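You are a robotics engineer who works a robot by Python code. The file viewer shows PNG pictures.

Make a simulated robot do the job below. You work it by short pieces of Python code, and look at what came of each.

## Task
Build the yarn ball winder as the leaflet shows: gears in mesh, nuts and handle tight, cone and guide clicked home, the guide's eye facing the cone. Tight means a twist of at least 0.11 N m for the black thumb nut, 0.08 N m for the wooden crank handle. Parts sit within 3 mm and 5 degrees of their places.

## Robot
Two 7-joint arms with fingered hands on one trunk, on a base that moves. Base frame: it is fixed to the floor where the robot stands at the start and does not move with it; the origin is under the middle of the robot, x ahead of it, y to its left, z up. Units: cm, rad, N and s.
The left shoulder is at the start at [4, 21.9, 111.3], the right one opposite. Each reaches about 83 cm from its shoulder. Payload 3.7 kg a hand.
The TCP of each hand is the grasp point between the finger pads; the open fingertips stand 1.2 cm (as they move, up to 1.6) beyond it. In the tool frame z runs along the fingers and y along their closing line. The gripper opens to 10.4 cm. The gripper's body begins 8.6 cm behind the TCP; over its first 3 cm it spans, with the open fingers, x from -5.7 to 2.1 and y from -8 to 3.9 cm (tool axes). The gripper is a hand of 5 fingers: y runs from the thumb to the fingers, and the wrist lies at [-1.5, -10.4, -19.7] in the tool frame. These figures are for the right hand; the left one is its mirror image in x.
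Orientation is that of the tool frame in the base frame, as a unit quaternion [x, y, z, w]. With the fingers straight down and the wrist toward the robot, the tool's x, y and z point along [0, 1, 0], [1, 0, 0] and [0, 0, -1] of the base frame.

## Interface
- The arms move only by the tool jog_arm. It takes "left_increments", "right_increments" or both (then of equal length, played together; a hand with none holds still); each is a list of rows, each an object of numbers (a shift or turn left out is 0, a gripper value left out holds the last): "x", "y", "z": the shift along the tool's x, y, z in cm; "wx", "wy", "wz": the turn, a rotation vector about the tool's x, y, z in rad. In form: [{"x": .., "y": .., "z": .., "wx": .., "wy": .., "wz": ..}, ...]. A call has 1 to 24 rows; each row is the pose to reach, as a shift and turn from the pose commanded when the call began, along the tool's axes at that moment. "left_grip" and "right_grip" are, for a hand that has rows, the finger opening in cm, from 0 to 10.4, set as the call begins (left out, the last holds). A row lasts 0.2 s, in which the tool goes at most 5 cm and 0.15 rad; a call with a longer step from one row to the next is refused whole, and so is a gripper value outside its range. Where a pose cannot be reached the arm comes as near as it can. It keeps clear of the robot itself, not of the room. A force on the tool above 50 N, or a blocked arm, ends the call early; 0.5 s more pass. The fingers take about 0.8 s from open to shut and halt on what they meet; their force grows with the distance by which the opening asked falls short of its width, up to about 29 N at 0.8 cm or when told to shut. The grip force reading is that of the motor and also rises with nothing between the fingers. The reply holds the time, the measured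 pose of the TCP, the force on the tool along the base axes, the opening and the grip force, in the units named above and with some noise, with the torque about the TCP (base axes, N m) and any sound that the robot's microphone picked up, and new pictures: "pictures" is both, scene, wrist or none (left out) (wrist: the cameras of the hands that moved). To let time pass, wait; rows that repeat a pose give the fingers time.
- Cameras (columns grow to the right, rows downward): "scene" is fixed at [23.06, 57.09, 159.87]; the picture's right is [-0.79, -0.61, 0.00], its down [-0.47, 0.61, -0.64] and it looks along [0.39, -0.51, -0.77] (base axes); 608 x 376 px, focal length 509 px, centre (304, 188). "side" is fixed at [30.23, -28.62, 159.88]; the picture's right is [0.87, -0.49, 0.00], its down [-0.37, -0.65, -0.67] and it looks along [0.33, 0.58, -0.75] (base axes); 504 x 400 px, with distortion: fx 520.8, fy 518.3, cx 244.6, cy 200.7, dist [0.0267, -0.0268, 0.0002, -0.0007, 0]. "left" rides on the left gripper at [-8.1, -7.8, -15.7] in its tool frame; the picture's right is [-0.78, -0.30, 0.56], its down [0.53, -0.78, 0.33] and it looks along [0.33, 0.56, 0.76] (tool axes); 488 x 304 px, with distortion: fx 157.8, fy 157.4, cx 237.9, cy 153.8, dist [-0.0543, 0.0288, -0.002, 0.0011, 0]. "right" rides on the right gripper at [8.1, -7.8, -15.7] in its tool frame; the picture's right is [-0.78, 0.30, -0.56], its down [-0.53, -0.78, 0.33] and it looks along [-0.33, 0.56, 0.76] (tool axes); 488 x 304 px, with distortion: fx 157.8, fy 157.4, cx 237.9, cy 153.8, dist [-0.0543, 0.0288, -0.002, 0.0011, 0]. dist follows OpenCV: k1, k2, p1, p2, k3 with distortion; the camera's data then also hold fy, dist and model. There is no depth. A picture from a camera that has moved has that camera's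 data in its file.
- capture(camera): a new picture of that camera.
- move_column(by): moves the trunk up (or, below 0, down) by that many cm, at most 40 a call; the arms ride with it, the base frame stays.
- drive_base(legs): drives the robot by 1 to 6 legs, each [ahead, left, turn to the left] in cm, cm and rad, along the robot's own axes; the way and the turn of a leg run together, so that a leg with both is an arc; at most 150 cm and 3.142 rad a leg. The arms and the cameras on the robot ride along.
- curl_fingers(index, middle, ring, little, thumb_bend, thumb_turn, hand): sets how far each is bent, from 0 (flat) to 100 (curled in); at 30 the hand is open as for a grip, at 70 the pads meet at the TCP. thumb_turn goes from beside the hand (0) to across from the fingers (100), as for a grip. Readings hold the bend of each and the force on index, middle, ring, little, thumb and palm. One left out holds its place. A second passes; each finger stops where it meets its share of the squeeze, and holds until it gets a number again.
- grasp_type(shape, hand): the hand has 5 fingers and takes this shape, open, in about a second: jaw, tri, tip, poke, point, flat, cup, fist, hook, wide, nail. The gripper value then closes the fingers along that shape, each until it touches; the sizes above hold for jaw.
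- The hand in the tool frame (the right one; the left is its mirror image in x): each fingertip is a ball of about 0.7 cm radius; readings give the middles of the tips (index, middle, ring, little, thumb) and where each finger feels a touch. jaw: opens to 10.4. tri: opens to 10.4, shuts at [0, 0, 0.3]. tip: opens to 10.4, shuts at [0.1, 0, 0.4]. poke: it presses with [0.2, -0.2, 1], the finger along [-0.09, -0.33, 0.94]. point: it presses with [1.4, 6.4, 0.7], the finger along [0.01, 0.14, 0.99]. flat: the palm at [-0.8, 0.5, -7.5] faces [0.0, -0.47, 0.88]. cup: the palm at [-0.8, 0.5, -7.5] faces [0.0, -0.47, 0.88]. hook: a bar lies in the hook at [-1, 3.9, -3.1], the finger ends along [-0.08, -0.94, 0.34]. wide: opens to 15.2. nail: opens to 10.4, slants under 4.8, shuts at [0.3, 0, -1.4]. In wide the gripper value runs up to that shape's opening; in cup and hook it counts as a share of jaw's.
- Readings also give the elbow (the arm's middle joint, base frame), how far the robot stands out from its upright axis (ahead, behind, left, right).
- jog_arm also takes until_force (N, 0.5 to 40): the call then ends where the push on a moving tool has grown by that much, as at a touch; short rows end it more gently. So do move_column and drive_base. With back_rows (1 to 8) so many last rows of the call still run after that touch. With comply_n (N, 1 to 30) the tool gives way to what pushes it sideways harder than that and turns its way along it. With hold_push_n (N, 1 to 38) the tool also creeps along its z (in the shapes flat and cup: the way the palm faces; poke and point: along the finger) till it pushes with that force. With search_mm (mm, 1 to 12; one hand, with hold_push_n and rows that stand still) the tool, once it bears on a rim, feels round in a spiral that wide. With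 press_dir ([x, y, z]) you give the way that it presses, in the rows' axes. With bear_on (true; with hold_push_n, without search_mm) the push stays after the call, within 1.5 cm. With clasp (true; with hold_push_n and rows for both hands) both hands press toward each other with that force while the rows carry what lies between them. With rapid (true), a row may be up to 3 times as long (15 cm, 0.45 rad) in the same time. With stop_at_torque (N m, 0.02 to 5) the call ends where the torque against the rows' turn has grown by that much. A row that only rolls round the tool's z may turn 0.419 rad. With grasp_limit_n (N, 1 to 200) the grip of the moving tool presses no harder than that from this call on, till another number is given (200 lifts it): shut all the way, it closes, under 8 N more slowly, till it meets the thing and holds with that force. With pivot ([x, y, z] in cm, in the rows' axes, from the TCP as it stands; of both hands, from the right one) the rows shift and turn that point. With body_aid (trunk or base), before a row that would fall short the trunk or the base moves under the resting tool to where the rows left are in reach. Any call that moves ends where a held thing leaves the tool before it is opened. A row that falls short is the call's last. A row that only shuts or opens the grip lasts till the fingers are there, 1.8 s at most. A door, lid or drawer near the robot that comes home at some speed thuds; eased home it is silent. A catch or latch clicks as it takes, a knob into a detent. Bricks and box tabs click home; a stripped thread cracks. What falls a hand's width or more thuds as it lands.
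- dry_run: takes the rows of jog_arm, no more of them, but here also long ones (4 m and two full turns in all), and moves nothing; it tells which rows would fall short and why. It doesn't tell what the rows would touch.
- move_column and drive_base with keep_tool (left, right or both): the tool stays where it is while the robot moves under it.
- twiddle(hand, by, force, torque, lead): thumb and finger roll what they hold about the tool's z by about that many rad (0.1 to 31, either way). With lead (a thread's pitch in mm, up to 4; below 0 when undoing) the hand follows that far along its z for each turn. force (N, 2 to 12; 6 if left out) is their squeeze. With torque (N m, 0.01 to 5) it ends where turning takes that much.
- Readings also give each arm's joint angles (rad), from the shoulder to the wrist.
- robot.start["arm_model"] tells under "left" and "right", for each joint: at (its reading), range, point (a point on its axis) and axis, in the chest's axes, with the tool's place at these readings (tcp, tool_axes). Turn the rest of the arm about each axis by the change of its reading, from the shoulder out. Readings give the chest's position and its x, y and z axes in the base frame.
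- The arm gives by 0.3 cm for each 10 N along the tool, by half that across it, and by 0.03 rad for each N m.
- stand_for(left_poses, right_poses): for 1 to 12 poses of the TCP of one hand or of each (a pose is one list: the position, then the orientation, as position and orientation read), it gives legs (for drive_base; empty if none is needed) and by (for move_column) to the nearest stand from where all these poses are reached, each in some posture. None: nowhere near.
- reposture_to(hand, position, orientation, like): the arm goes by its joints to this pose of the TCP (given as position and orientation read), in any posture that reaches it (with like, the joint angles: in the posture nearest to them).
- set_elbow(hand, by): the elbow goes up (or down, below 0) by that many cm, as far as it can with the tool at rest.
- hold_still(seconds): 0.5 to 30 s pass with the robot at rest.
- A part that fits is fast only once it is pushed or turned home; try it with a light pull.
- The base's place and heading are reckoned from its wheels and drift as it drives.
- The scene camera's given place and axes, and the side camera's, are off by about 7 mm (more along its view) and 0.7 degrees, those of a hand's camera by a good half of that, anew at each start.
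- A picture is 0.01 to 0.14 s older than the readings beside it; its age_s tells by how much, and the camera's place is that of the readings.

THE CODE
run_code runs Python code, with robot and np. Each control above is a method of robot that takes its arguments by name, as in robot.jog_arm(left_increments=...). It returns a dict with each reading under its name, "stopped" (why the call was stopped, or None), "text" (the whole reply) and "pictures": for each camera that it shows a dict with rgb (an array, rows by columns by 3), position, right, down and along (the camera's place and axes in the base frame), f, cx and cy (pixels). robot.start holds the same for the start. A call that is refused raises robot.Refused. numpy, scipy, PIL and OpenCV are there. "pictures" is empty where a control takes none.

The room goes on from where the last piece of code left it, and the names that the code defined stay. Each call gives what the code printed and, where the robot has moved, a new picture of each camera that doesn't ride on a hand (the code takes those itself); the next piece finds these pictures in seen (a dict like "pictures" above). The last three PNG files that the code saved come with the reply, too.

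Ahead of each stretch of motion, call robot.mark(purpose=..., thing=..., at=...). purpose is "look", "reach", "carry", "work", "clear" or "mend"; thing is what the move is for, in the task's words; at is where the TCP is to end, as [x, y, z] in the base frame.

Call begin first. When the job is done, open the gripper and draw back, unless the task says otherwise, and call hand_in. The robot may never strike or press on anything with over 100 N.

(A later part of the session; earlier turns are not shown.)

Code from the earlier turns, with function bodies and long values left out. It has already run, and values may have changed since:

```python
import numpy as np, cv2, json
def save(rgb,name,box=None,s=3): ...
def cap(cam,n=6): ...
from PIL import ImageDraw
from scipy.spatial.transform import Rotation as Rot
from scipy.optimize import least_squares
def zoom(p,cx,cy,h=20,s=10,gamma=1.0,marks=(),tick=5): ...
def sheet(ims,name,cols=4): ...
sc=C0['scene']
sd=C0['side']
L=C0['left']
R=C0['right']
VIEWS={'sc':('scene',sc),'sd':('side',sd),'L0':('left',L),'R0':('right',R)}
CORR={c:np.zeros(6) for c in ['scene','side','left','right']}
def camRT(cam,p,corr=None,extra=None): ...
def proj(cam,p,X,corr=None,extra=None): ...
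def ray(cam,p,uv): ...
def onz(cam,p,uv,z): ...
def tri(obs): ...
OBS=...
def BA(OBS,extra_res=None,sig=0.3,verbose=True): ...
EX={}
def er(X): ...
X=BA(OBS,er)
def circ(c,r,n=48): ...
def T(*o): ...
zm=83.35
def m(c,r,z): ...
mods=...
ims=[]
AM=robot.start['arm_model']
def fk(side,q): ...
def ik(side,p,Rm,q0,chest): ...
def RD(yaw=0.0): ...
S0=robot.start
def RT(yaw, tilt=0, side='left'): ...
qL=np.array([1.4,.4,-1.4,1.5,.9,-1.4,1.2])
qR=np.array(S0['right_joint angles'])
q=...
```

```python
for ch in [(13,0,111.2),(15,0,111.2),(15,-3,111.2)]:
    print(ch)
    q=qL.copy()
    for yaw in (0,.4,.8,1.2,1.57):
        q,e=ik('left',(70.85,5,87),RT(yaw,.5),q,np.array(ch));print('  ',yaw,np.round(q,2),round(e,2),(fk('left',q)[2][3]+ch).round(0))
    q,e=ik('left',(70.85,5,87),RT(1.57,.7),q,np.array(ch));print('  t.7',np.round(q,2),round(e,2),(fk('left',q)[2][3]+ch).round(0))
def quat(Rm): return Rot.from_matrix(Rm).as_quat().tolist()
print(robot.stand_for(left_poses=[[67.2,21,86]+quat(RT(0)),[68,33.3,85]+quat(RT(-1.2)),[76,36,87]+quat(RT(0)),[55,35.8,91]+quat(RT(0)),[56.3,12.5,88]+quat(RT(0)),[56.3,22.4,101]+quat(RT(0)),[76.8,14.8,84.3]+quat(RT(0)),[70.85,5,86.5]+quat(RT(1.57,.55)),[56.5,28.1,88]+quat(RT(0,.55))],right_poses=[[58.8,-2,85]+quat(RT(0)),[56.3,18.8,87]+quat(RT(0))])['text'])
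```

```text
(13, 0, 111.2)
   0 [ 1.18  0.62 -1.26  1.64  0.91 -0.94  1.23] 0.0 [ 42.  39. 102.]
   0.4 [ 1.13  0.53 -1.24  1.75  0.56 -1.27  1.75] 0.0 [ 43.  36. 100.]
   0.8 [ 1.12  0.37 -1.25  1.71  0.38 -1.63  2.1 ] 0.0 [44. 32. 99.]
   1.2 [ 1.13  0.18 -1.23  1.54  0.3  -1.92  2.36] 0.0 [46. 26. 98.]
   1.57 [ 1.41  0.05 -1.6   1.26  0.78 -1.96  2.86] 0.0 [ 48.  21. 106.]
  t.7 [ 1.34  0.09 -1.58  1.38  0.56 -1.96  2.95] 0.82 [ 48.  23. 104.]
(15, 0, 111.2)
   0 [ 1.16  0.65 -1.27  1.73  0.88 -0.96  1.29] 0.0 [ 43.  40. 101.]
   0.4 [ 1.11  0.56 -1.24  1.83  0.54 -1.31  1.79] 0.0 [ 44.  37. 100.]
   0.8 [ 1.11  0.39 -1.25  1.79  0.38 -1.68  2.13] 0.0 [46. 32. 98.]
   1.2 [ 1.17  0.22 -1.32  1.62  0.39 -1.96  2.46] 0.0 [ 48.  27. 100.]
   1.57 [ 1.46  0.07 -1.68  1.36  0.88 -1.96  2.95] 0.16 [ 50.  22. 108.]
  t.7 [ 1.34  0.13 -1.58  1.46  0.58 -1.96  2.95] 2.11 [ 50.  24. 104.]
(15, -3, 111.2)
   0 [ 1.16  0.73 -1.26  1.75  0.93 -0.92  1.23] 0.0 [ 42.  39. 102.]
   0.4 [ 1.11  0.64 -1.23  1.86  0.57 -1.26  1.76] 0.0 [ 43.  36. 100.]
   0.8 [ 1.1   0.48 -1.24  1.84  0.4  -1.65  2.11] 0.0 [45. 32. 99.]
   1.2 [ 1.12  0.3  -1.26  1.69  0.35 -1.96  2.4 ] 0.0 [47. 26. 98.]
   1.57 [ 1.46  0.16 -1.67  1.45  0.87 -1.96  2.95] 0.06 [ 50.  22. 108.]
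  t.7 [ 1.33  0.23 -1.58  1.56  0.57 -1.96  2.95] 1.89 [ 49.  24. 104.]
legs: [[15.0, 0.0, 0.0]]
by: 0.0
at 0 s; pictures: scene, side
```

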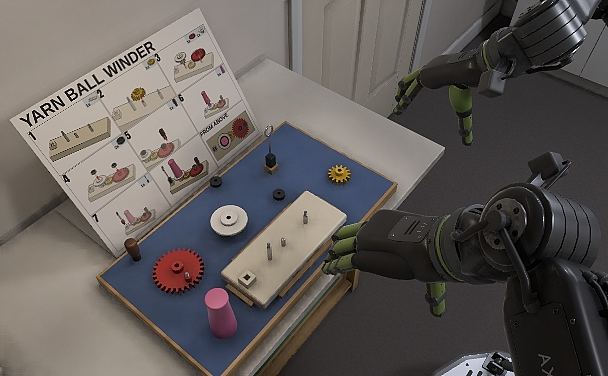

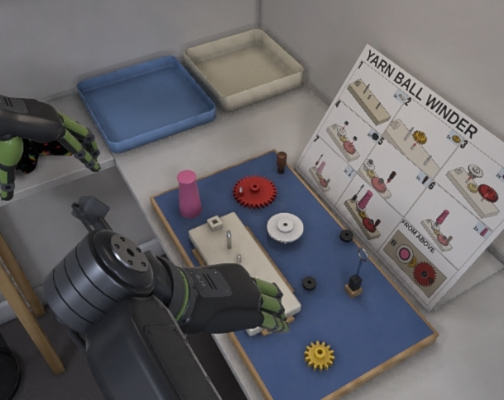

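```python
robot.mark(purpose='reach',thing='yellow gear',at=[57.7,-1.9,107.2])
r=robot.drive_base(legs=[[15,0,0]]);print(r['text'])
r=robot.grasp_type(shape='tip',hand='right');print(r['text'])
ST=r
R1=cap('right',4);L1=cap('left',4)
save(R1['rgb'],'a.png',None,3);save(L1['rgb'],'b.png',None,3)
```

```text
time_s: 1.9
left_position: [47.53, 27.43, 110.55]
left_orientation: [0.709, 0.706, -0.002, -0.001]
left_contact_force: [0.4, -0.3, -0.2]
left_moment: [0.02, -0.02, -0.01]
left_grip_width: 10.38
left_gripper_force: 0.1
left_shape: jaw
left_bend: [30.0, 30.0, 30.0, 30.0, 30.0, 97.0]
left_finger forces: [0.0, 0.0, 0.0, 0.0, 0.1, 0.0]
left_fingertips: [[-0.61, 5.88, 0.27], [1.09, 5.86, 0.44], [2.74, 5.96, 0.03], [4.27, 5.73, -1.88], [-0.07, -5.83, 0.17]]
left_joint angles: [0.209, 1.972, 0.473, 2.351, 1.838, -1.321, 0.927]
left_elbow: [17.99, 50.69, 124.28]
right_position: [57.49, -2.24, 107.05]
right_orientation: [0.709, 0.705, -0.001, -0.001]
right_contact_force: [0.7, -0.4, 0.1]
right_moment: [-0.02, -0.01, -0.01]
right_grip_width: 10.34
right_gripper_force: 0.0
right_shape: jaw
right_bend: [30.0, 30.0, 30.0, 30.0, 30.0, 97.0]
right_finger forces: [0.1, 0.1, 0.0, 0.0, 0.0, 0.0]
right_fingertips: [[0.58, 5.77, 0.28], [-1.15, 5.82, 0.41], [-2.85, 5.92, -0.05], [-4.32, 5.72, -1.91], [0.04, -5.86, 0.21]]
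right_joint angles: [1.89, 0.396, -1.365, 1.974, -1.822, 1.754, -1.618]
right_elbow: [46.97, -32.42, 120.99]
trunk travel left (down, up): [-35.0, 12.1]
robot x, y, heading: [15.06, -0.03, -0.005]
stands out: [50.3, 37.4, 58.6, 38.4]
chest position: [14.88, -0.03, 111.17]
chest axes: [[1.0, -0.0048, -0.0018], [0.0048, 1.0, -0.0013], [0.0018, 0.0012, 1.0]]
time_s: 2.8
left_position: [47.29, 27.59, 110.67]
left_orientation: [0.709, 0.706, -0.002, 0.001]
left_contact_force: [-0.2, 0.3, 0.8]
left_moment: [-0.02, -0.03, 0.01]
left_grip_width: 10.38
left_gripper_force: 0.0
left_shape: jaw
left_bend: [30.0, 30.0, 30.0, 30.0, 30.0, 97.0]
left_finger forces: [0.1, 0.0, 0.0, 0.0, 0.0, 0.0]
left_fingertips: [[-0.61, 5.88, 0.27], [1.09, 5.86, 0.44], [2.74, 5.96, 0.03], [4.27, 5.73, -1.88], [-0.07, -5.83, 0.17]]
left_joint angles: [0.211, 1.972, 0.473, 2.353, 1.838, -1.321, 0.929]
left_elbow: [17.85, 50.62, 124.48]
right_position: [57.41, -2.25, 107.14]
right_orientation: [0.709, 0.705, -0.001, -0.001]
right_contact_force: [0.8, -0.9, 0.2]
right_moment: [-0.04, 0.0, -0.01]
right_grip_width: 10.39
right_gripper_force: 0.1
right_shape: tip
right_bend: [30.0, 92.0, 93.0, 93.0, 30.0, 97.0]
right_finger forces: [0.1, 0.1, 0.0, 0.1, 0.1, 0.1]
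right_fingertips: [[-0.02, 5.81, 0.27], [-0.88, -0.35, -4.63], [-2.42, -0.7, -5.27], [-3.76, -0.92, -5.71], [0.04, -5.86, 0.21]]
right_joint angles: [1.89, 0.394, -1.365, 1.974, -1.822, 1.754, -1.616]
right_elbow: [46.97, -32.42, 120.99]
trunk travel left (down, up): [-35.0, 12.1]
robot x, y, heading: [15.05, -0.03, -0.005]
stands out: [49.3, 37.4, 58.6, 38.4]
chest position: [14.82, 0.09, 111.25]
chest axes: [[1.0, -0.0047, -0.0007], [0.0047, 1.0, -0.0013], [0.0007, 0.0013, 1.0]]
at 3 s; pictures: scene, side, a.png, b.png
```

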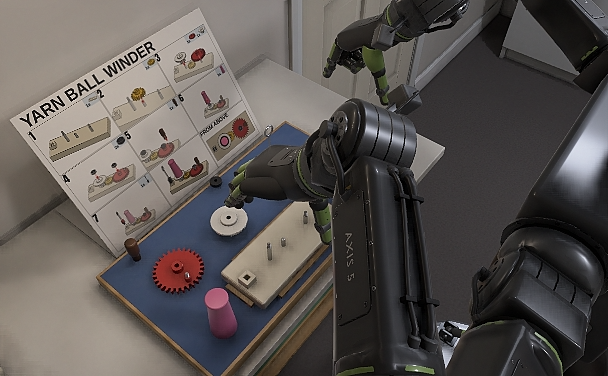

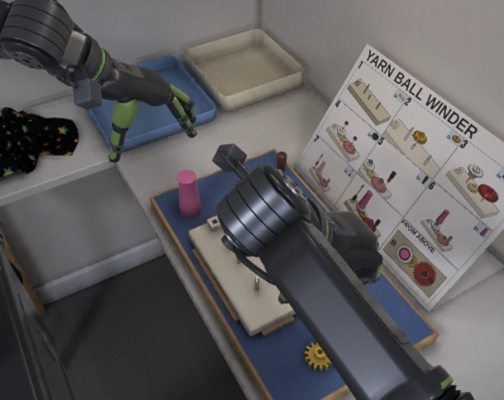

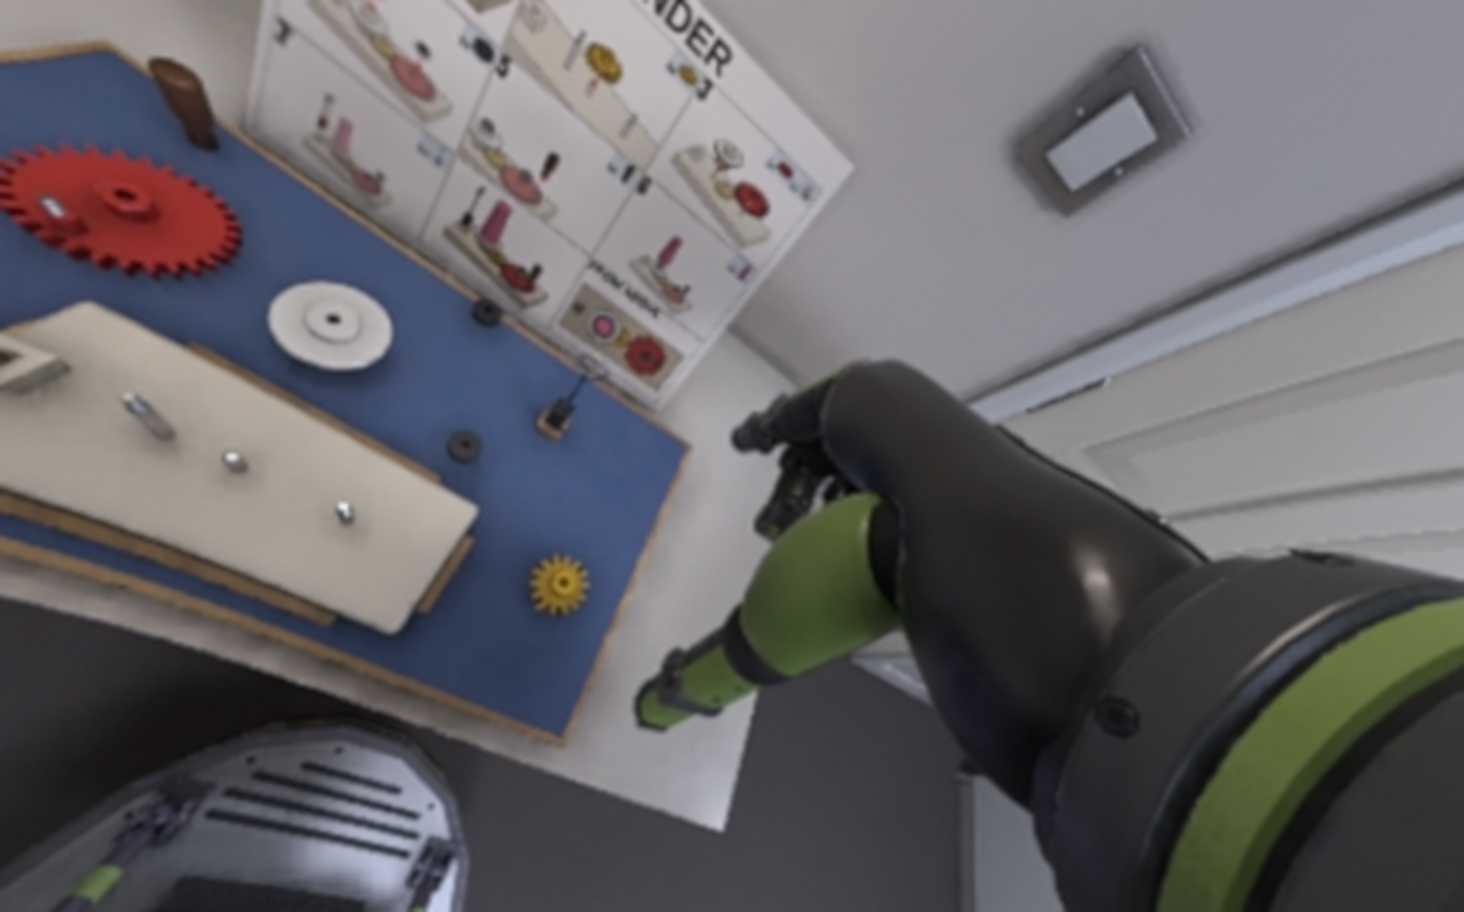

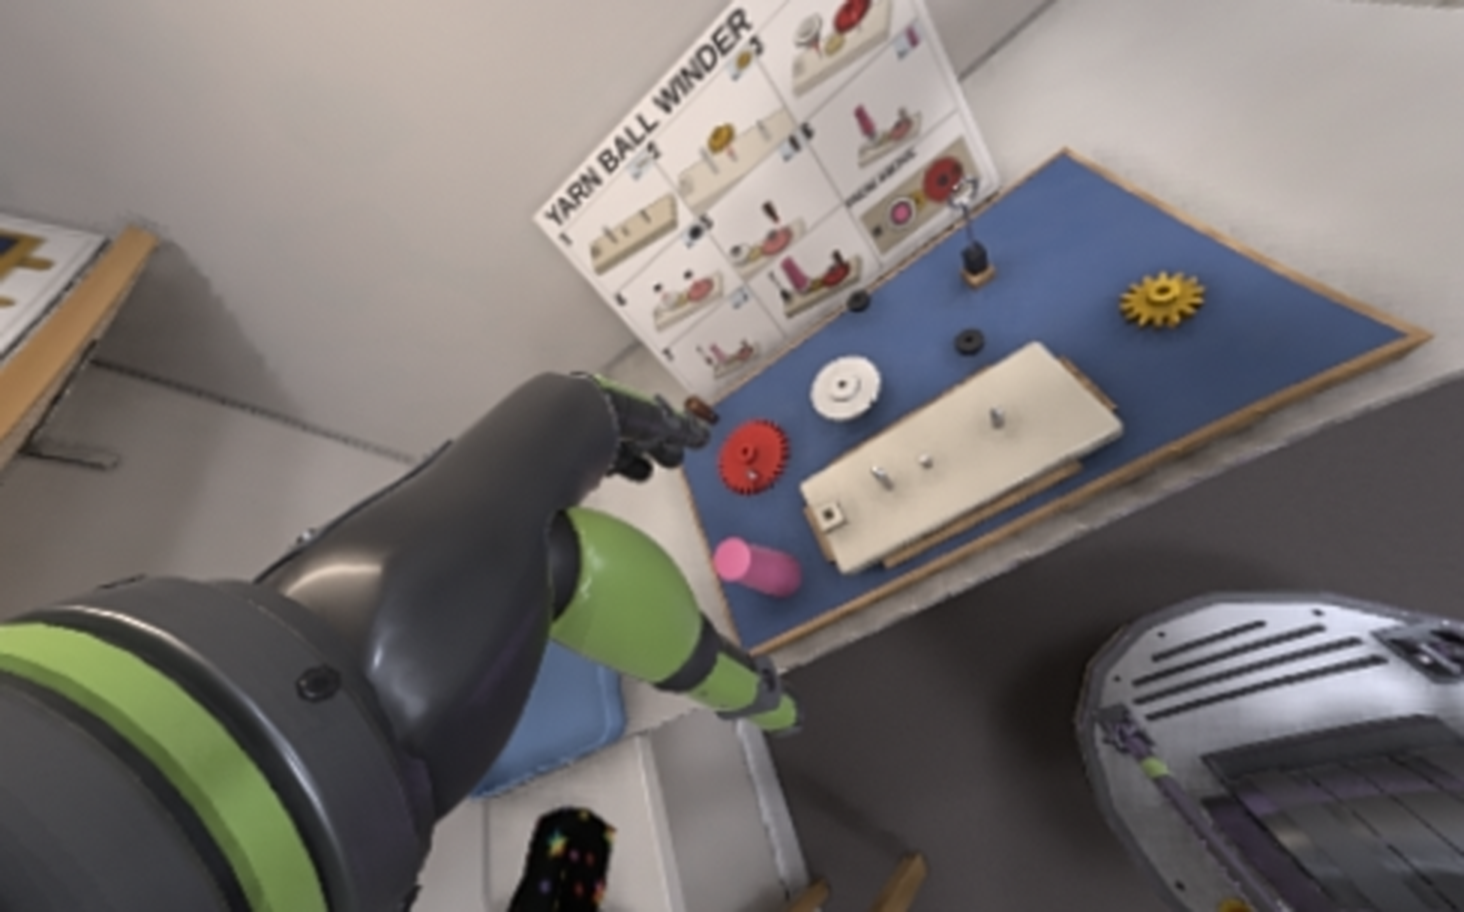

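```python
def cap(cam,n=5):
    ps=[robot.capture(camera=cam)['pictures'][cam] for i in range(n)]
    q=dict(ps[0])
    for k in('position','right','down','along'): q[k]=np.mean([p[k] for p in ps],0)
    q['psd']=np.std([p['position'] for p in ps],0)
    q['f32']=np.mean([p['rgb'].astype(np.float32) for p in ps],0);q['rgb']=np.clip(q['f32']+.5,0,255).astype(np.uint8)
    return q
R1=cap('right',6);L1=cap('left',6);print(R1['psd'],L1['psd'],R1['position'],L1['position'])
VIEWS['R1']=('right',R1);VIEWS['L1']=('left',L1)
def show(v,names,fn,h=12,s=14,cols=5,XX=None):
    XX=XX or X
    cam,p=VIEWS[v];ims=[]
    for n in names:
        u=proj(cam,p,XX[n],None,EX.get(v))
        im=zoom(p,u[0],u[1],h,s,.5 if 'nut' in n else .85,[u]);ImageDraw.Draw(im).text((im.width-90,im.height-14),f'{n} {u[0]:.1f},{u[1]:.1f}',fill=(255,0,255));ims.append(im)
    if fn: sheet(ims,fn,cols)
    return ims
X['p1t']=np.array([56.35,22.4,90.02]);X['p2t']=np.array([56.27,18.8,87.3]);X['p3t']=np.array([56.27,12.48,88.5]);X['hnd']=np.array([75.88,35.87,88.3]);X['stud']=np.array([64.98,33.62,86.46])
show('R1',['yel','nutA','nutB','wht','red','matFR','p1b','p2t','p3t','leafTL'][:9]+['stud'],'a.png')
show('L1',['yel','nutA','nutB','wht','red','sock','matFR','cone','p1b','p3b'],'b.png')
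```

```text
[0. 0. 0.] [0. 0. 0.] [ 49.63   5.95 122.82] [ 39.67  19.33 126.34]
at 3 s; pictures: a.png, b.png
```

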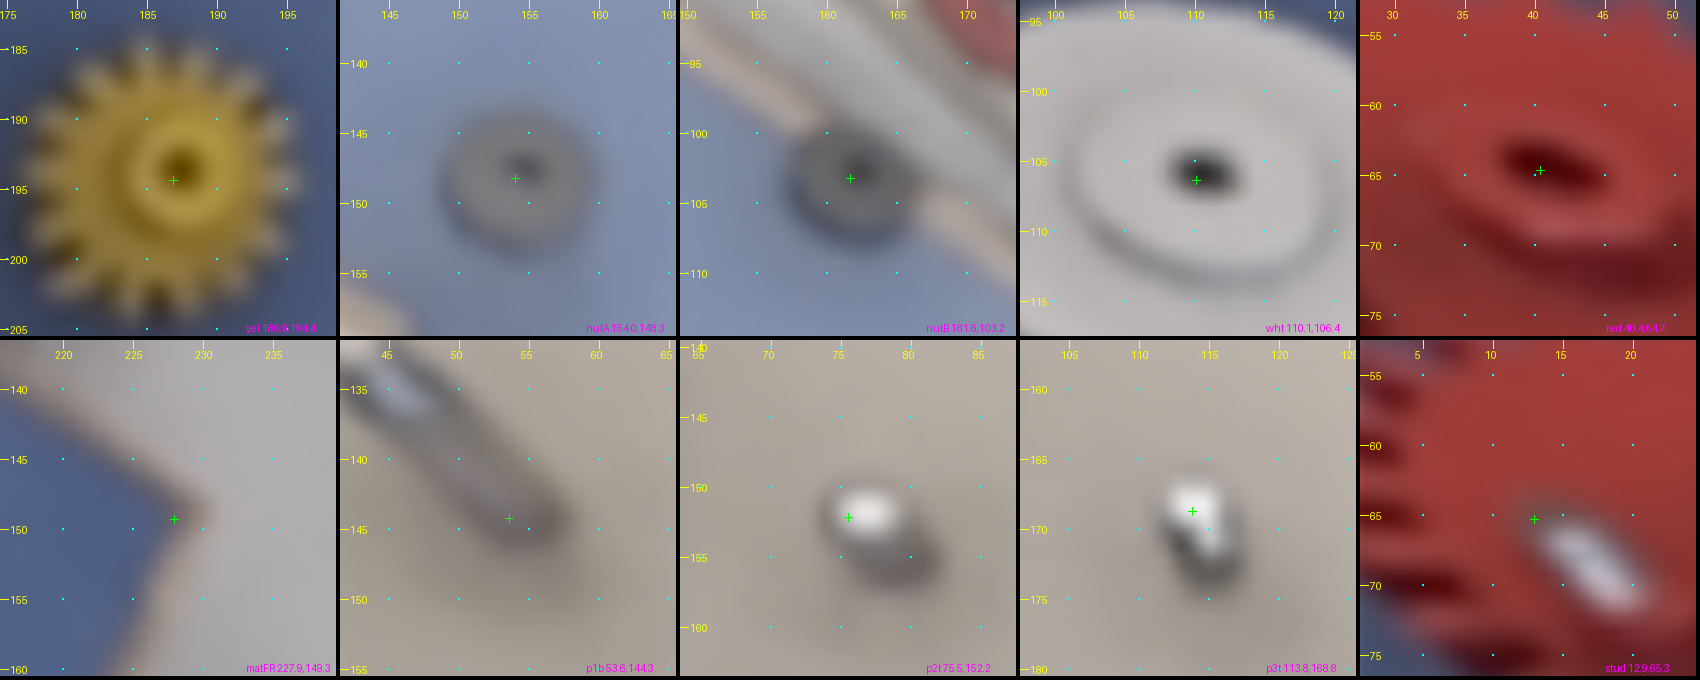

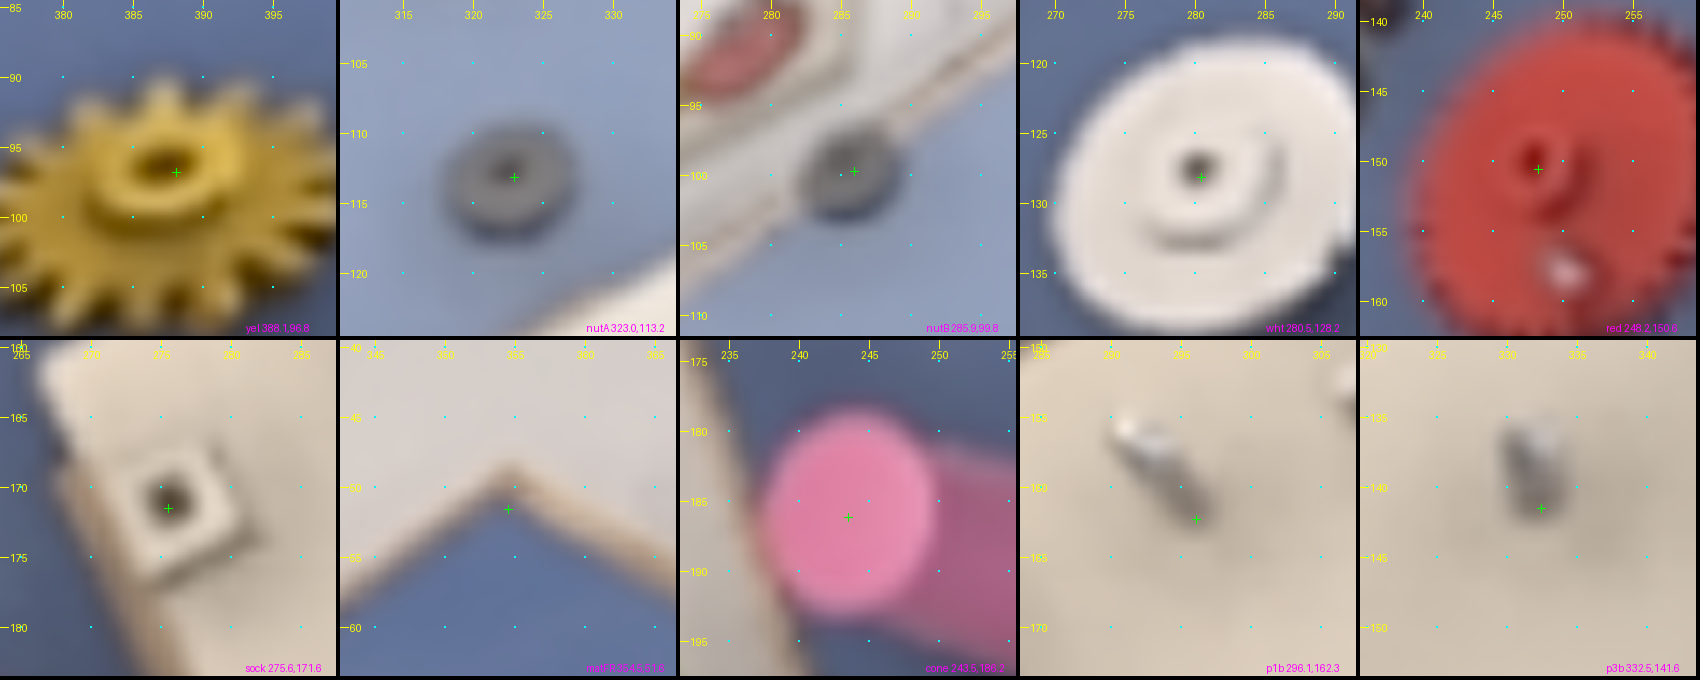

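```python
def add(v,d):
    for n,uv in d.items(): OBS.setdefault(n,{})[v]=uv
add('R1',{'yel':(187.3,193.6),'nutA':(154.6,147.6),'nutB':(162.2,102.7),'wht':(110.6,105.9),'red':(41.3,64.5),'p1b':(54.4,143.9),'p2b':(79.3,155.1),'p3b':(115.2,172.2),'matFR':(228.2,149.0)})
add('L1',{'yel':(387.5,96.3),'nutA':(322.6,112.7),'wht':(280.2,127.6),'red':(247.9,150.1),'sock':(275.6,171.1),'cone':(243.6,185.8),'p1b':(296.1,161.6),'p3b':(332.2,140.9),'matFR':(354.6,50.7)})
XS={k:X[k] for k in ['p1t','p2t','p3t','hnd','stud']}
X=BA(OBS,er);X.update(XS)
# ---- motion helpers
CMD={}
def meas(side,r=None):
    r=r or ST
    return np.array(r[side+'_position'],float),Rot.from_quat(r[side+'_orientation']).as_matrix()
def campose(side,p):
    # tool pose from a hand picture's camera data
    c=CAMT[side];Rm=np.array([p['right'],p['down'],p['along']]).T@c[0].T
    u,_,vt=np.linalg.svd(Rm);Rm=u@vt
    return np.array(p['position'])-Rm@c[1],Rm
CAMT={}
for s_ in('left','right'):
    p0,R0_=meas(s_,S0);pc=S0['pictures'][s_]
    CAMT[s_]=(R0_.T@np.array([pc['right'],pc['down'],pc['along']]).T,R0_.T@(np.array(pc['position'])-p0))
    CMD[s_]=meas(s_)
    print(s_,CAMT[s_][1])
def path(side,way,step=3.5,astep=.12,n=None,start=None):
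    # smooth path through waypoints [(pos,R or None),...] with rounded corners and eased ends
    p0,R0_=start or CMD[side];Ps=[p0];Rs=[R0_]
    for p,Rm in way: Ps.append(np.array(p,float));Rs.append(Rs[-1] if Rm is None else Rm)
    Z=np.array([np.r_[p,Rot.from_matrix(R0_.T@Rm).as_rotvec()*step/astep] for p,Rm in zip(Ps,Rs)])
    for it in range(3):
        if len(Z)<3: break
        N=[Z[0]]
        for i in range(1,len(Z)-1):
            la=np.linalg.norm(Z[i-1]-Z[i]);lb=np.linalg.norm(Z[i+1]-Z[i]);c=2.0/(it+1)
            N+= [Z[i]+(Z[i-1]-Z[i])*min(.3,c/max(la,1e-6)),Z[i]+(Z[i+1]-Z[i])*min(.3,c/max(lb,1e-6))]
        Z=np.array(N+[Z[-1]])
    d=np.diff(Z,axis=0);sl=np.r_[0,np.cumsum(np.maximum(np.linalg.norm(d[:,:3],axis=1),np.linalg.norm(d[:,3:],axis=1))+1e-9)]
    n=n or min(24,max(2,int(np.ceil(sl[-1]*1.25/step))+1))
    u=np.arange(1,n+1)/n;e=.5*u+.5*(3*u*u-2*u**3)
    Q=np.array([np.interp(e*sl[-1],sl,Z[:,k]) for k in range(6)]).T
    rows=[]
    for q in Q:
        t=R0_.T@(q[:3]-p0);w=q[3:]*astep/step
        rows.append(dict(zip(['x','y','z','wx','wy','wz'],[round(float(a),4) for a in np.r_[t,w]])))
    return rows,(Ps[-1],Rs[-1])
def rep(r,side):
    print(f"t={r['time_s']} stop={r['stopped']} {side} pos",r[side+'_position'],'F',r[side+'_contact_force'],'M',r[side+'_moment'],'w',r[side+'_grip_width'],'gf',r[side+'_gripper_force'],'ff',r[side+'_finger forces'])
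    extra=[l for l in r['text'].split('\n') if not l.startswith(('left_','right_','time_s','trunk travel','robot x','stands out','chest'))]
    extra+=[l for l in r['text'].split('\n') if l.startswith(side) and 'touch' in l]
    if extra: print('  >',extra)
def go(side,way,grip=None,step=3.5,astep=.12,n=None,**kw):
    global ST
    rows,end=path(side,way,step,astep,n)
    a={side+'_increments':rows}
    if grip is not None: a[side+'_grip']=grip
    r=robot.jog_arm(**a,**kw);ST=r
    CMD[side]=end
    if r['stopped'] or any(k in kw for k in('hold_push_n','comply_n','search_mm')): CMD[side]=meas(side)
    rep(r,side);return r
h=[X['yel'][0],X['yel'][1],88.6]
robot.mark(purpose='reach',thing='yellow gear',at=h)
r=go('right',[(h,RD(0))],grip=3.6)
print(r['right_fingertips'],r['right_orientation'])
R2=cap('right');VIEWS['R2']=('right',R2)
save(R2['rgb'],'a.png',None,3)
show('R2',['yel','nutA','nutB','wht','p3b','matFR'],'b.png',h=20,s=10,cols=3)
```

```text
scene [ 0.4198 -0.3134 -0.7954  0.0069  0.0013 -0.0039]
side [ 0.377  -0.485  -0.0431  0.0105  0.004   0.004 ]
left [-0.0681  0.0667  0.2707 -0.0013  0.0004 -0.0006]
right [-0.0604  0.1453  0.2947 -0.001   0.0001  0.005 ]
yel [59.11 -2.17 85.03] [0.25 0.21 0.34] {'sc': [0.0, 0.0], 'sd': [0.1, -0.1], 'R0': [-0.3, 0.2], 'L0': [-0.2, 0.0], 'R1': [-0.0, 0.1], 'L1': [0.1, -0.1]}
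nutA [65.25  9.53 84.42] [0.27 0.2  0.34] {'sc': [-0.0, -0.0], 'sd': [0.1, -0.2], 'R0': [-0.2, -0.0], 'L0': [0.2, -0.0], 'R1': [-0.1, 0.1], 'L1': [0.1, -0.1]}
nutB [77.24 14.75 84.43] [0.32 0.21 0.34] {'sc': [0.0, 0.1], 'sd': [0.2, 0.0], 'R0': [-0.1, -0.1], 'R1': [-0.1, 0.1]}
wht [67.54 21.   86.62] [0.28 0.2  0.33] {'sc': [0.1, 0.1], 'sd': [0.1, -0.1], 'R0': [-0.1, -0.1], 'L0': [-0.1, 0.0], 'R1': [0.1, 0.0], 'L1': [0.1, 0.1]}
red [68.35 33.37 85.2 ] [0.29 0.23 0.34] {'sc': [-0.0, 0.1], 'sd': [0.0, 0.1], 'R0': [-0.0, -0.2], 'L0': [0.2, -0.1], 'R1': [0.0, -0.1], 'L1': [0.2, 0.0]}
sock [56.7  28.21 86.4 ] [0.25 0.21 0.32] {'sc': [0.0, 0.1], 'sd': [-0.3, -0.1], 'R0': [0.3, 0.1], 'L0': [-0.2, -0.0], 'L1': [-0.1, -0.1]}
cone [55.12 35.92 92.26] [0.24 0.22 0.3 ] {'sc': [0.1, 0.1], 'sd': [0.0, -0.0], 'L1': [-0.1, -0.1]}
matFR [77.79 -7.91 83.02] [0.34 0.25 0.38] {'sc': [0.0, 0.1], 'sd': [-0.1, 0.2], 'R0': [0.2, -0.0], 'L0': [-0.0, -0.3], 'R1': [0.1, -0.1], 'L1': [-0.2, 0.2]}
matFL [78.58 42.45 83.  ] [0.35 0.27 0.38] {'sc': [0.1, 0.0], 'sd': [0.0, -0.2]}
leafTL [ 95.54  37.85 106.75] [0.39 0.27 0.3 ] {'sc': [-0.1, -0.1], 'sd': [-0.1, 0.2]}
p1b [56.55 22.46 85.14] [0.25 0.2  0.32] {'sc': [0.1, -0.1], 'sd': [-0.1, 0.0], 'R0': [-0.0, -0.1], 'L0': [0.2, 0.1], 'R1': [0.1, -0.1], 'L1': [-0.1, 0.2]}
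p2b [56.52 18.81 85.13] [0.25 0.19 0.32] {'sc': [-0.1, -0.3], 'R0': [0.0, 0.1], 'L0': [0.1, 0.2], 'R1': [-0.1, -0.0]}
p3b [56.47 12.47 85.15] [0.24 0.19 0.32] {'sc': [-0.1, 0.0], 'R0': [0.1, 0.1], 'L0': [-0.1, 0.0], 'R1': [0.0, 0.1], 'L1': [0.0, 0.0]}
left [ -8.43  -7.75 -15.67]
right [  8.07  -7.8  -15.65]
t=5.0 stop=None right pos [59.03, -2.03, 88.55] F [-0.1, -1.1, -0.3] M [0.03, 0.01, 0.02] w 3.44 gf 0.1 ff [0.0, 0.0, 0.0, 0.1, 0.0, 0.0]
  > ["right joints allow a turn about the tool's z of: [5.061, -1.047]"]
[[0.07, 2.39, 0.39], [-0.89, -0.35, -4.68], [-2.4, -0.76, -5.52], [-3.58, -0.82, -6.11], [-0.04, -2.66, 0.3]] [0.709, 0.705, -0.001, -0.001]
at 5 s; pictures: scene, side, a.png, b.png
```

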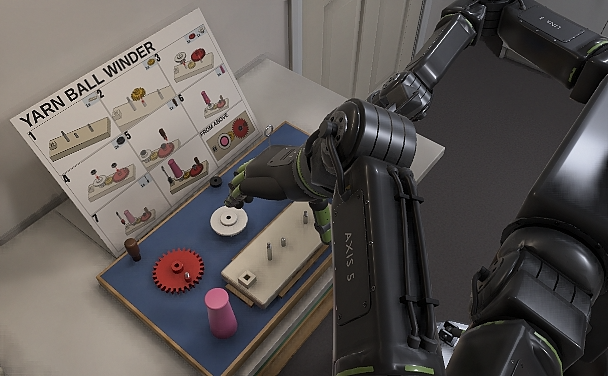

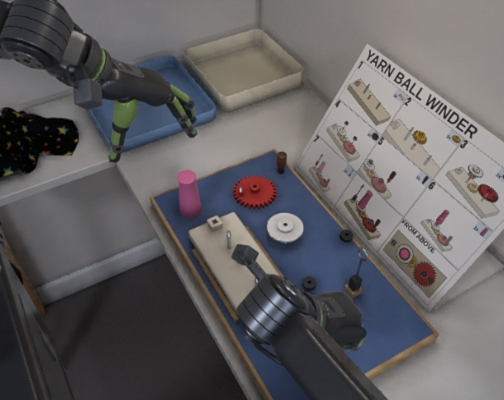

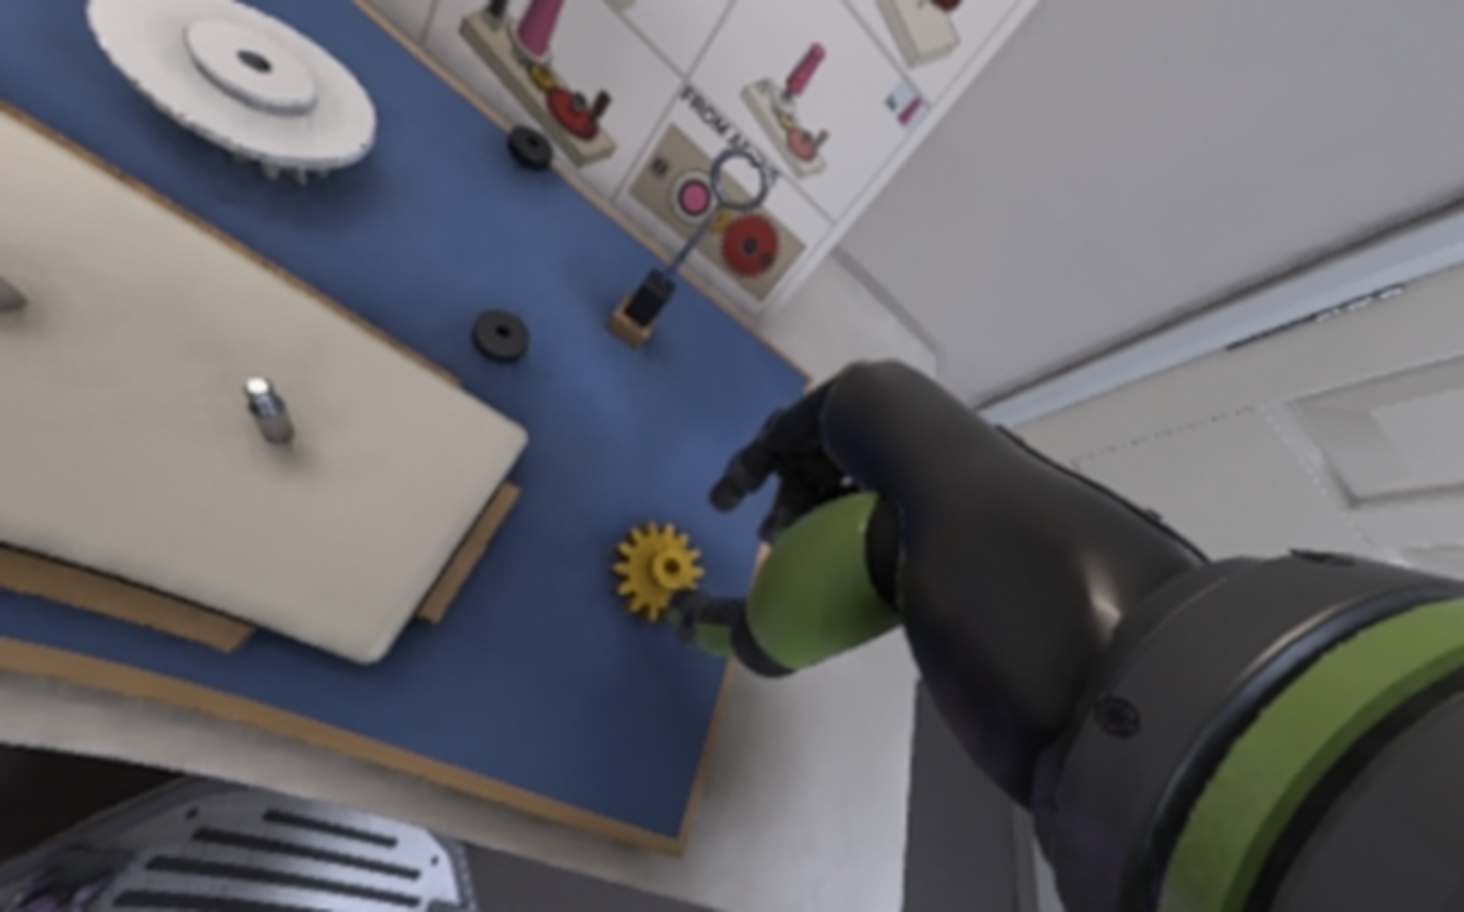

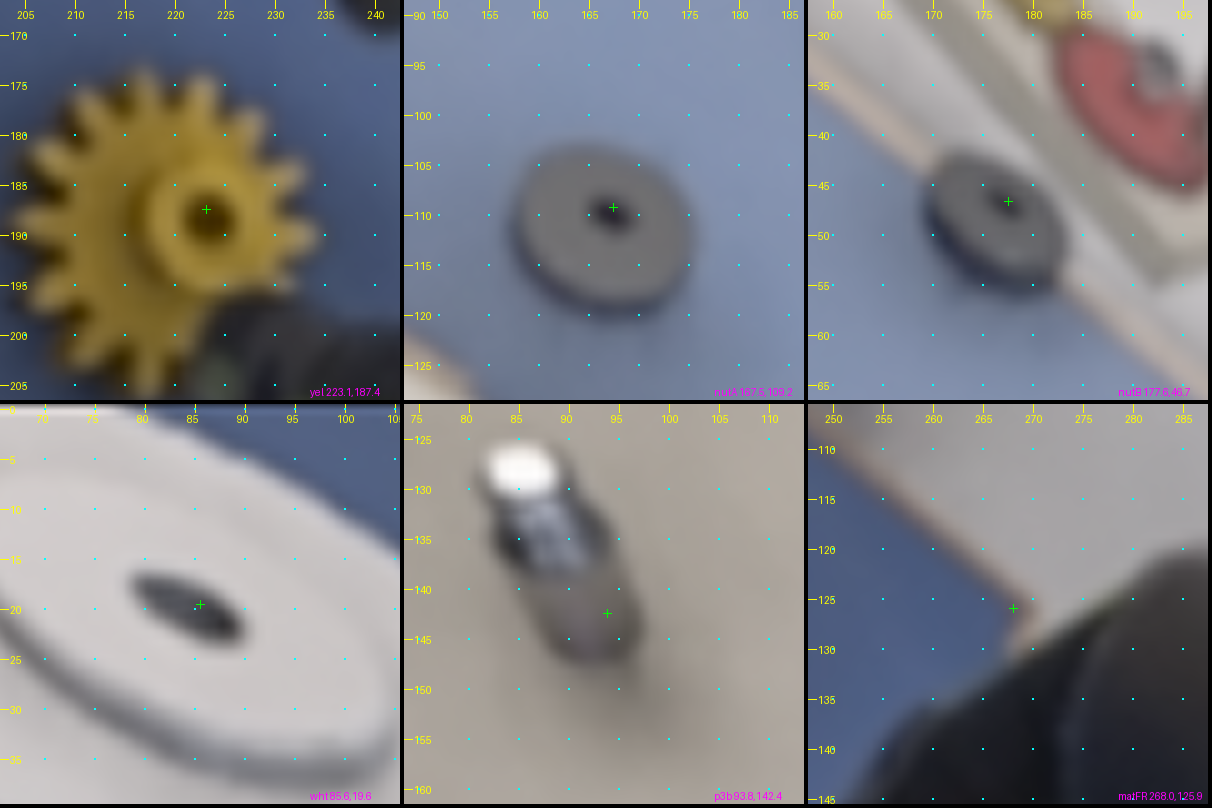

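```python
add('R2',{'yel':(223.4,188.5),'nutA':(167.2,110.0),'nutB':(177.2,46.8),'wht':(84.3,20.1),'p3b':(92.7,142.9),'matFR':(267.8,126.4)})
XS={k:X[k] for k in XS}
X=BA(OBS,er);X.update(XS)
CAMT['right']=(CAMT['right'][0],np.array([8.1,-7.8,-15.7]));CAMT['left']=(CAMT['left'][0],np.array([-8.1,-7.8,-15.7]))
def tcam(side):
    # the hand camera as a view in the tool frame
    p=dict(S0['pictures'][side]);Rm,t=CAMT[side]
    p.update(position=t,right=Rm[:,0],down=Rm[:,1],along=Rm[:,2]);return p
def ball(side,c,r=.7):
    p=tcam(side);Rm,t=camRT(side,p);d=np.array(c)-t;d/=np.linalg.norm(d)
    a=np.cross(d,[0,1,0]);a/=np.linalg.norm(a);b=np.cross(d,a);th=np.linspace(0,2*np.pi,33)
    return proj(side,p,np.array(c)+r*(np.outer(np.cos(th),a)+np.outer(np.sin(th),b)))
ft=ST['right_fingertips'];f0=S0['right_fingertips']
print(campose('right',R2)[0],ST['right_position'])
sheet([zoom(R2,235,185,32,10,.5,[ball('right',ft[0]),ball('right',ft[4])]),zoom(R1,248,146,16,20,.5,[ball('right',[-0.02,5.81,0.27])]),zoom(R1,220,234,16,20,.5,[ball('right',[0.04,-5.86,0.21])]),zoom(R2,92,48,32,10,.7)],'a.png',2)
```

```text
scene [ 0.4167 -0.3735 -0.6843  0.0061  0.0026 -0.005 ]
side [ 0.3818 -0.4959  0.0683  0.0099  0.0027  0.0049]
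left [-0.0592  0.0672  0.2256 -0.0024  0.0014 -0.0003]
right [-0.0742  0.1417  0.2692 -0.0023 -0.0006  0.0045]
yel [58.94 -2.16 85.13] [0.22 0.19 0.27] {'sc': [0.1, -0.1], 'sd': [0.2, -0.1], 'R0': [-0.2, 0.2], 'L0': [-0.2, -0.1], 'R1': [0.1, 0.1], 'L1': [0.2, -0.1], 'R2': [-0.3, -0.1]}
nutA [65.07  9.52 84.49] [0.23 0.19 0.28] {'sc': [0.0, -0.0], 'sd': [0.2, -0.1], 'R0': [-0.2, 0.0], 'L0': [0.2, -0.0], 'R1': [-0.1, 0.2], 'L1': [0.2, -0.1], 'R2': [-0.1, -0.1]}
nutB [77.03 14.74 84.5 ] [0.26 0.2  0.28] {'sc': [0.0, 0.0], 'sd': [0.2, -0.0], 'R0': [-0.1, -0.1], 'R1': [-0.1, 0.1], 'R2': [-0.0, 0.1]}
wht [67.36 20.97 86.67] [0.23 0.19 0.26] {'sc': [0.1, 0.1], 'sd': [0.0, -0.0], 'R0': [-0.1, -0.0], 'L0': [-0.1, 0.1], 'R1': [0.0, 0.1], 'L1': [0.1, 0.1], 'R2': [0.2, -0.1]}
red [68.17 33.31 85.27] [0.25 0.21 0.28] {'sc': [-0.0, 0.1], 'sd': [0.0, 0.1], 'R0': [-0.0, -0.2], 'L0': [0.2, -0.1], 'R1': [0.0, -0.1], 'L1': [0.2, 0.0]}
sock [56.55 28.16 86.48] [0.22 0.19 0.27] {'sc': [0.0, 0.1], 'sd': [-0.3, -0.1], 'R0': [0.3, 0.1], 'L0': [-0.2, -0.1], 'L1': [-0.1, -0.1]}
cone [54.99 35.85 92.33] [0.22 0.2  0.26] {'sc': [0.1, 0.1], 'sd': [0.0, -0.0], 'L1': [-0.1, -0.1]}
matFR [77.58 -7.87 83.08] [0.27 0.22 0.3 ] {'sc': [0.0, 0.2], 'sd': [-0.1, 0.2], 'R0': [0.2, -0.0], 'L0': [-0.0, -0.2], 'R1': [0.1, -0.1], 'L1': [-0.2, 0.2], 'R2': [0.1, -0.1]}
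matFL [78.36 42.36 83.06] [0.29 0.24 0.31] {'sc': [0.1, 0.0], 'sd': [0.0, -0.2]}
leafTL [ 95.33  37.78 106.71] [0.31 0.24 0.27] {'sc': [-0.1, -0.2], 'sd': [-0.1, 0.2]}
p1b [56.4  22.42 85.24] [0.22 0.18 0.27] {'sc': [0.1, -0.1], 'sd': [-0.1, -0.0], 'R0': [-0.0, -0.1], 'L0': [0.2, 0.0], 'R1': [0.1, -0.1], 'L1': [-0.1, 0.2]}
p2b [56.37 18.78 85.22] [0.22 0.18 0.27] {'sc': [-0.1, -0.3], 'R0': [0.0, 0.1], 'L0': [0.1, 0.2], 'R1': [-0.2, 0.0]}
p3b [56.33 12.48 85.26] [0.22 0.18 0.27] {'sc': [-0.2, 0.0], 'R0': [0.1, -0.0], 'L0': [-0.2, -0.0], 'R1': [-0.0, 0.0], 'L1': [-0.1, 0.0], 'R2': [0.0, 0.2]}
[59.12712961 -2.04146763 88.68941512] [59.03, -2.03, 88.55]
at 5 s; pictures: a.png
```

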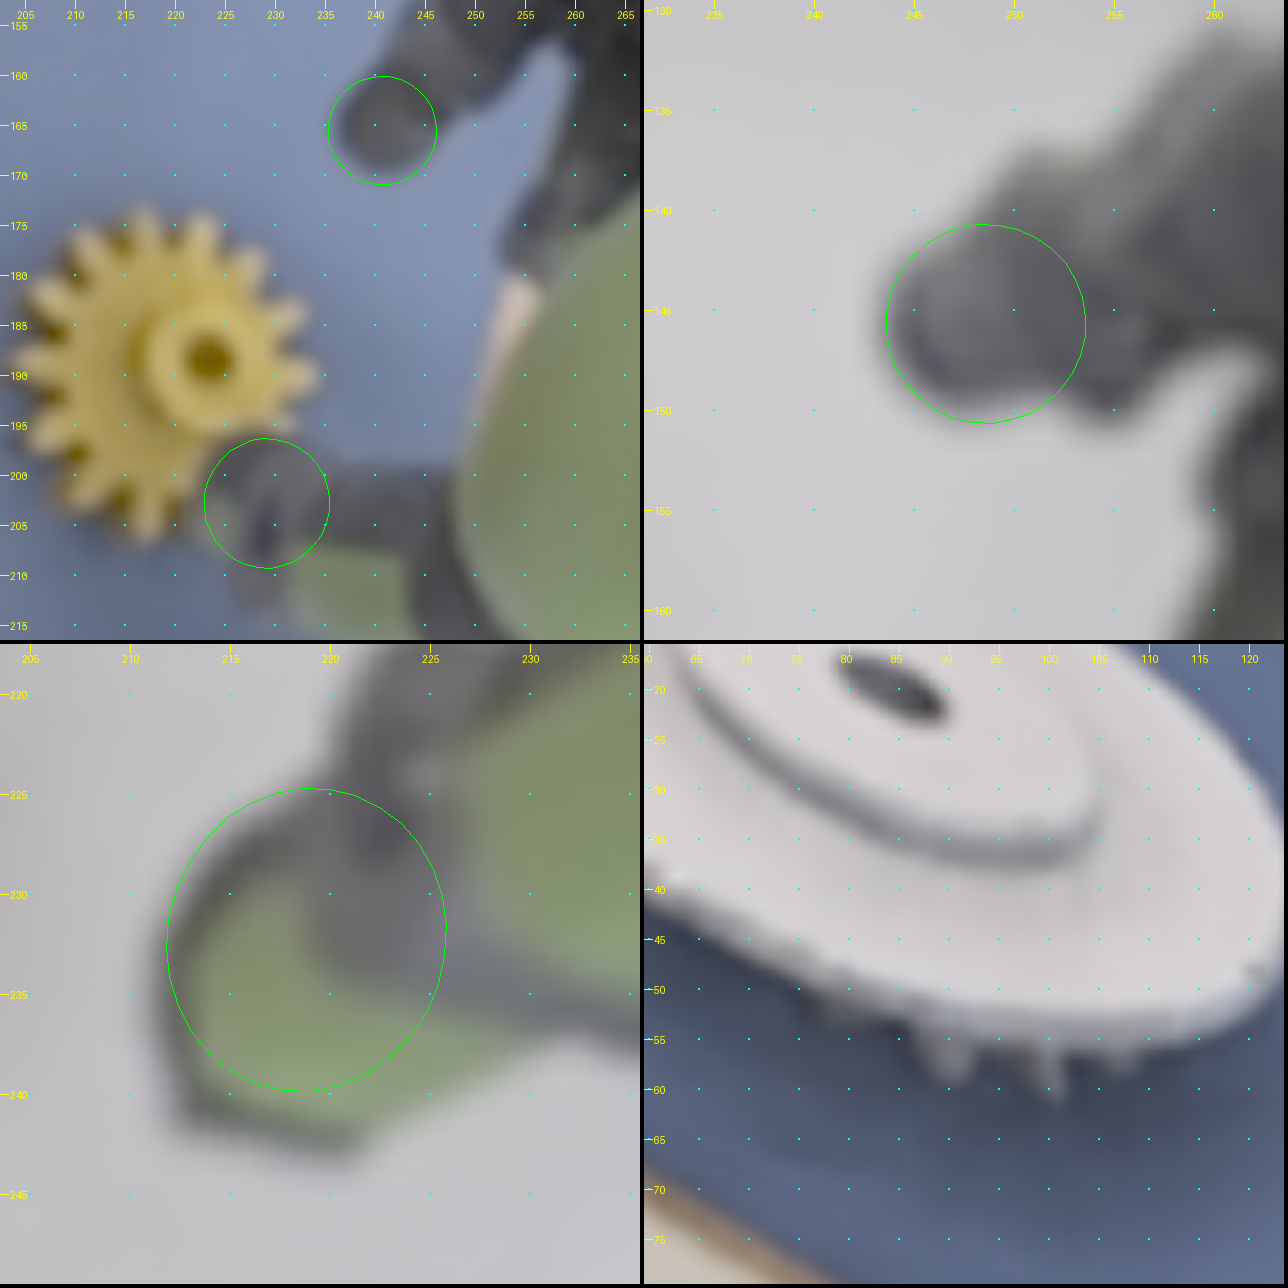

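```python
def onzv(v,uv,z):
    cam,p=VIEWS[v];sv=CORR[cam].copy();CORR[cam]=sv+EX.get(v,0)
    try: return onz(cam,p,uv,z)
    finally: CORR[cam]=sv
def pv(v,P_): return proj(VIEWS[v][0],VIEWS[v][1],P_,None,EX.get(v))
def fitc(P_):
    A=np.c_[2*P_[:,:2],np.ones(len(P_))];s=np.linalg.lstsq(A,(P_[:,:2]**2).sum(1),rcond=None)[0];return s[:2],np.sqrt(s[2]+s[:2]@s[:2])
tt=[(217,174),(222.7,174.8),(227.7,178.6),(231.9,183.8),(233.2,190),(210.5,176.6),(206.2,181.8),(204.8,188.7),(206.3,196),(210.5,202),(217.2,205.2)]
for z in(83.7,83.9,84.1,84.3): 
    P_=onzv('R2',tt,z);print(z,fitc(P_))
P_=onzv('R2',tt,84.0);c=fitc(P_)[0];print(np.sort(np.degrees(np.arctan2(P_[:,1]-c[1],P_[:,0]-c[0]))).round(1))
for z in (83.1,83.3,83.5):
    P_=onzv('R2',[(81,53),(90.5,58.5),(100.7,60.7),(107,58)],z)-X['wht'];print(z,np.hypot(P_[:,0],P_[:,1]).round(2),np.degrees(np.arctan2(P_[:,1],P_[:,0])).round(1))
    P_=onzv('sd',[(285,243.3)],z)-X['wht'];print(z,np.hypot(P_[:,0],P_[:,1]).round(2),np.degrees(np.arctan2(P_[:,1],P_[:,0])).round(1))
print(EX['R2'])
def ov(v,c,h,s,items,g=.7): 
    u=pv(v,c);return zoom(VIEWS[v][1],u[0],u[1],h,s,g,[pv(v,k) for k in items])
sheet([ov('R2',X['yel']-[0,0,.8],20,14,[m(X['yel'],.9,85.13),m(X['yel'],.9,84.0),m(X['yel'],.35,85.13)]),
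ov('R2',X['nutA'],14,20,[m(X['nutA'],1.1,84.3),m(X['nutA'],1.1,83.3)],.5),
ov('R2',X['wht']-[0,0,1],56,5,[m(X['wht'],1.5,86.67),m(X['wht'],3.3,86.1),m(X['wht'],3.3,85.8),m(X['wht'],1.8,83.2)]),
ov('R2',X['p3b']+[0,0,1.5],16,17,[m(X['p3b'],.4,85.25),m(X['p3b'],.4,87.2),m(X['p3b'],.3,88.3)])],'a.png',2)
```

```text
83.7 (array([59.12180815, -2.31527311]), np.float64(2.273160479354745))
83.9 (array([59.04600533, -2.23422589]), np.float64(2.250881116118051))
84.1 (array([58.97020251, -2.15317867]), np.float64(2.228601752881756))
84.3 (array([58.8943997 , -2.07213144]), np.float64(2.2063223896465938))
[-166.7  -65.9  -42.   -15.5   10.2   34.4   63.6   89.6  114.5  139.9  165.3]
83.1 [1.44 1.56 1.69 1.63] [ 176.4 -148.2 -115.1  -81.8]
83.1 [1.71] [-115.5]
83.3 [1.58 1.75 1.87 1.74] [-178.  -146.8 -117.5  -87.5]
83.3 [1.86] [-116.4]
83.5 [1.72 1.94 2.05 1.87] [-173.4 -145.8 -119.4  -92.4]
83.5 [2.01] [-117.2]
[ 0.00405419 -0.0168823   0.01117963  0.00056208  0.00042611  0.00063013]
at 5 s; pictures: a.png
```

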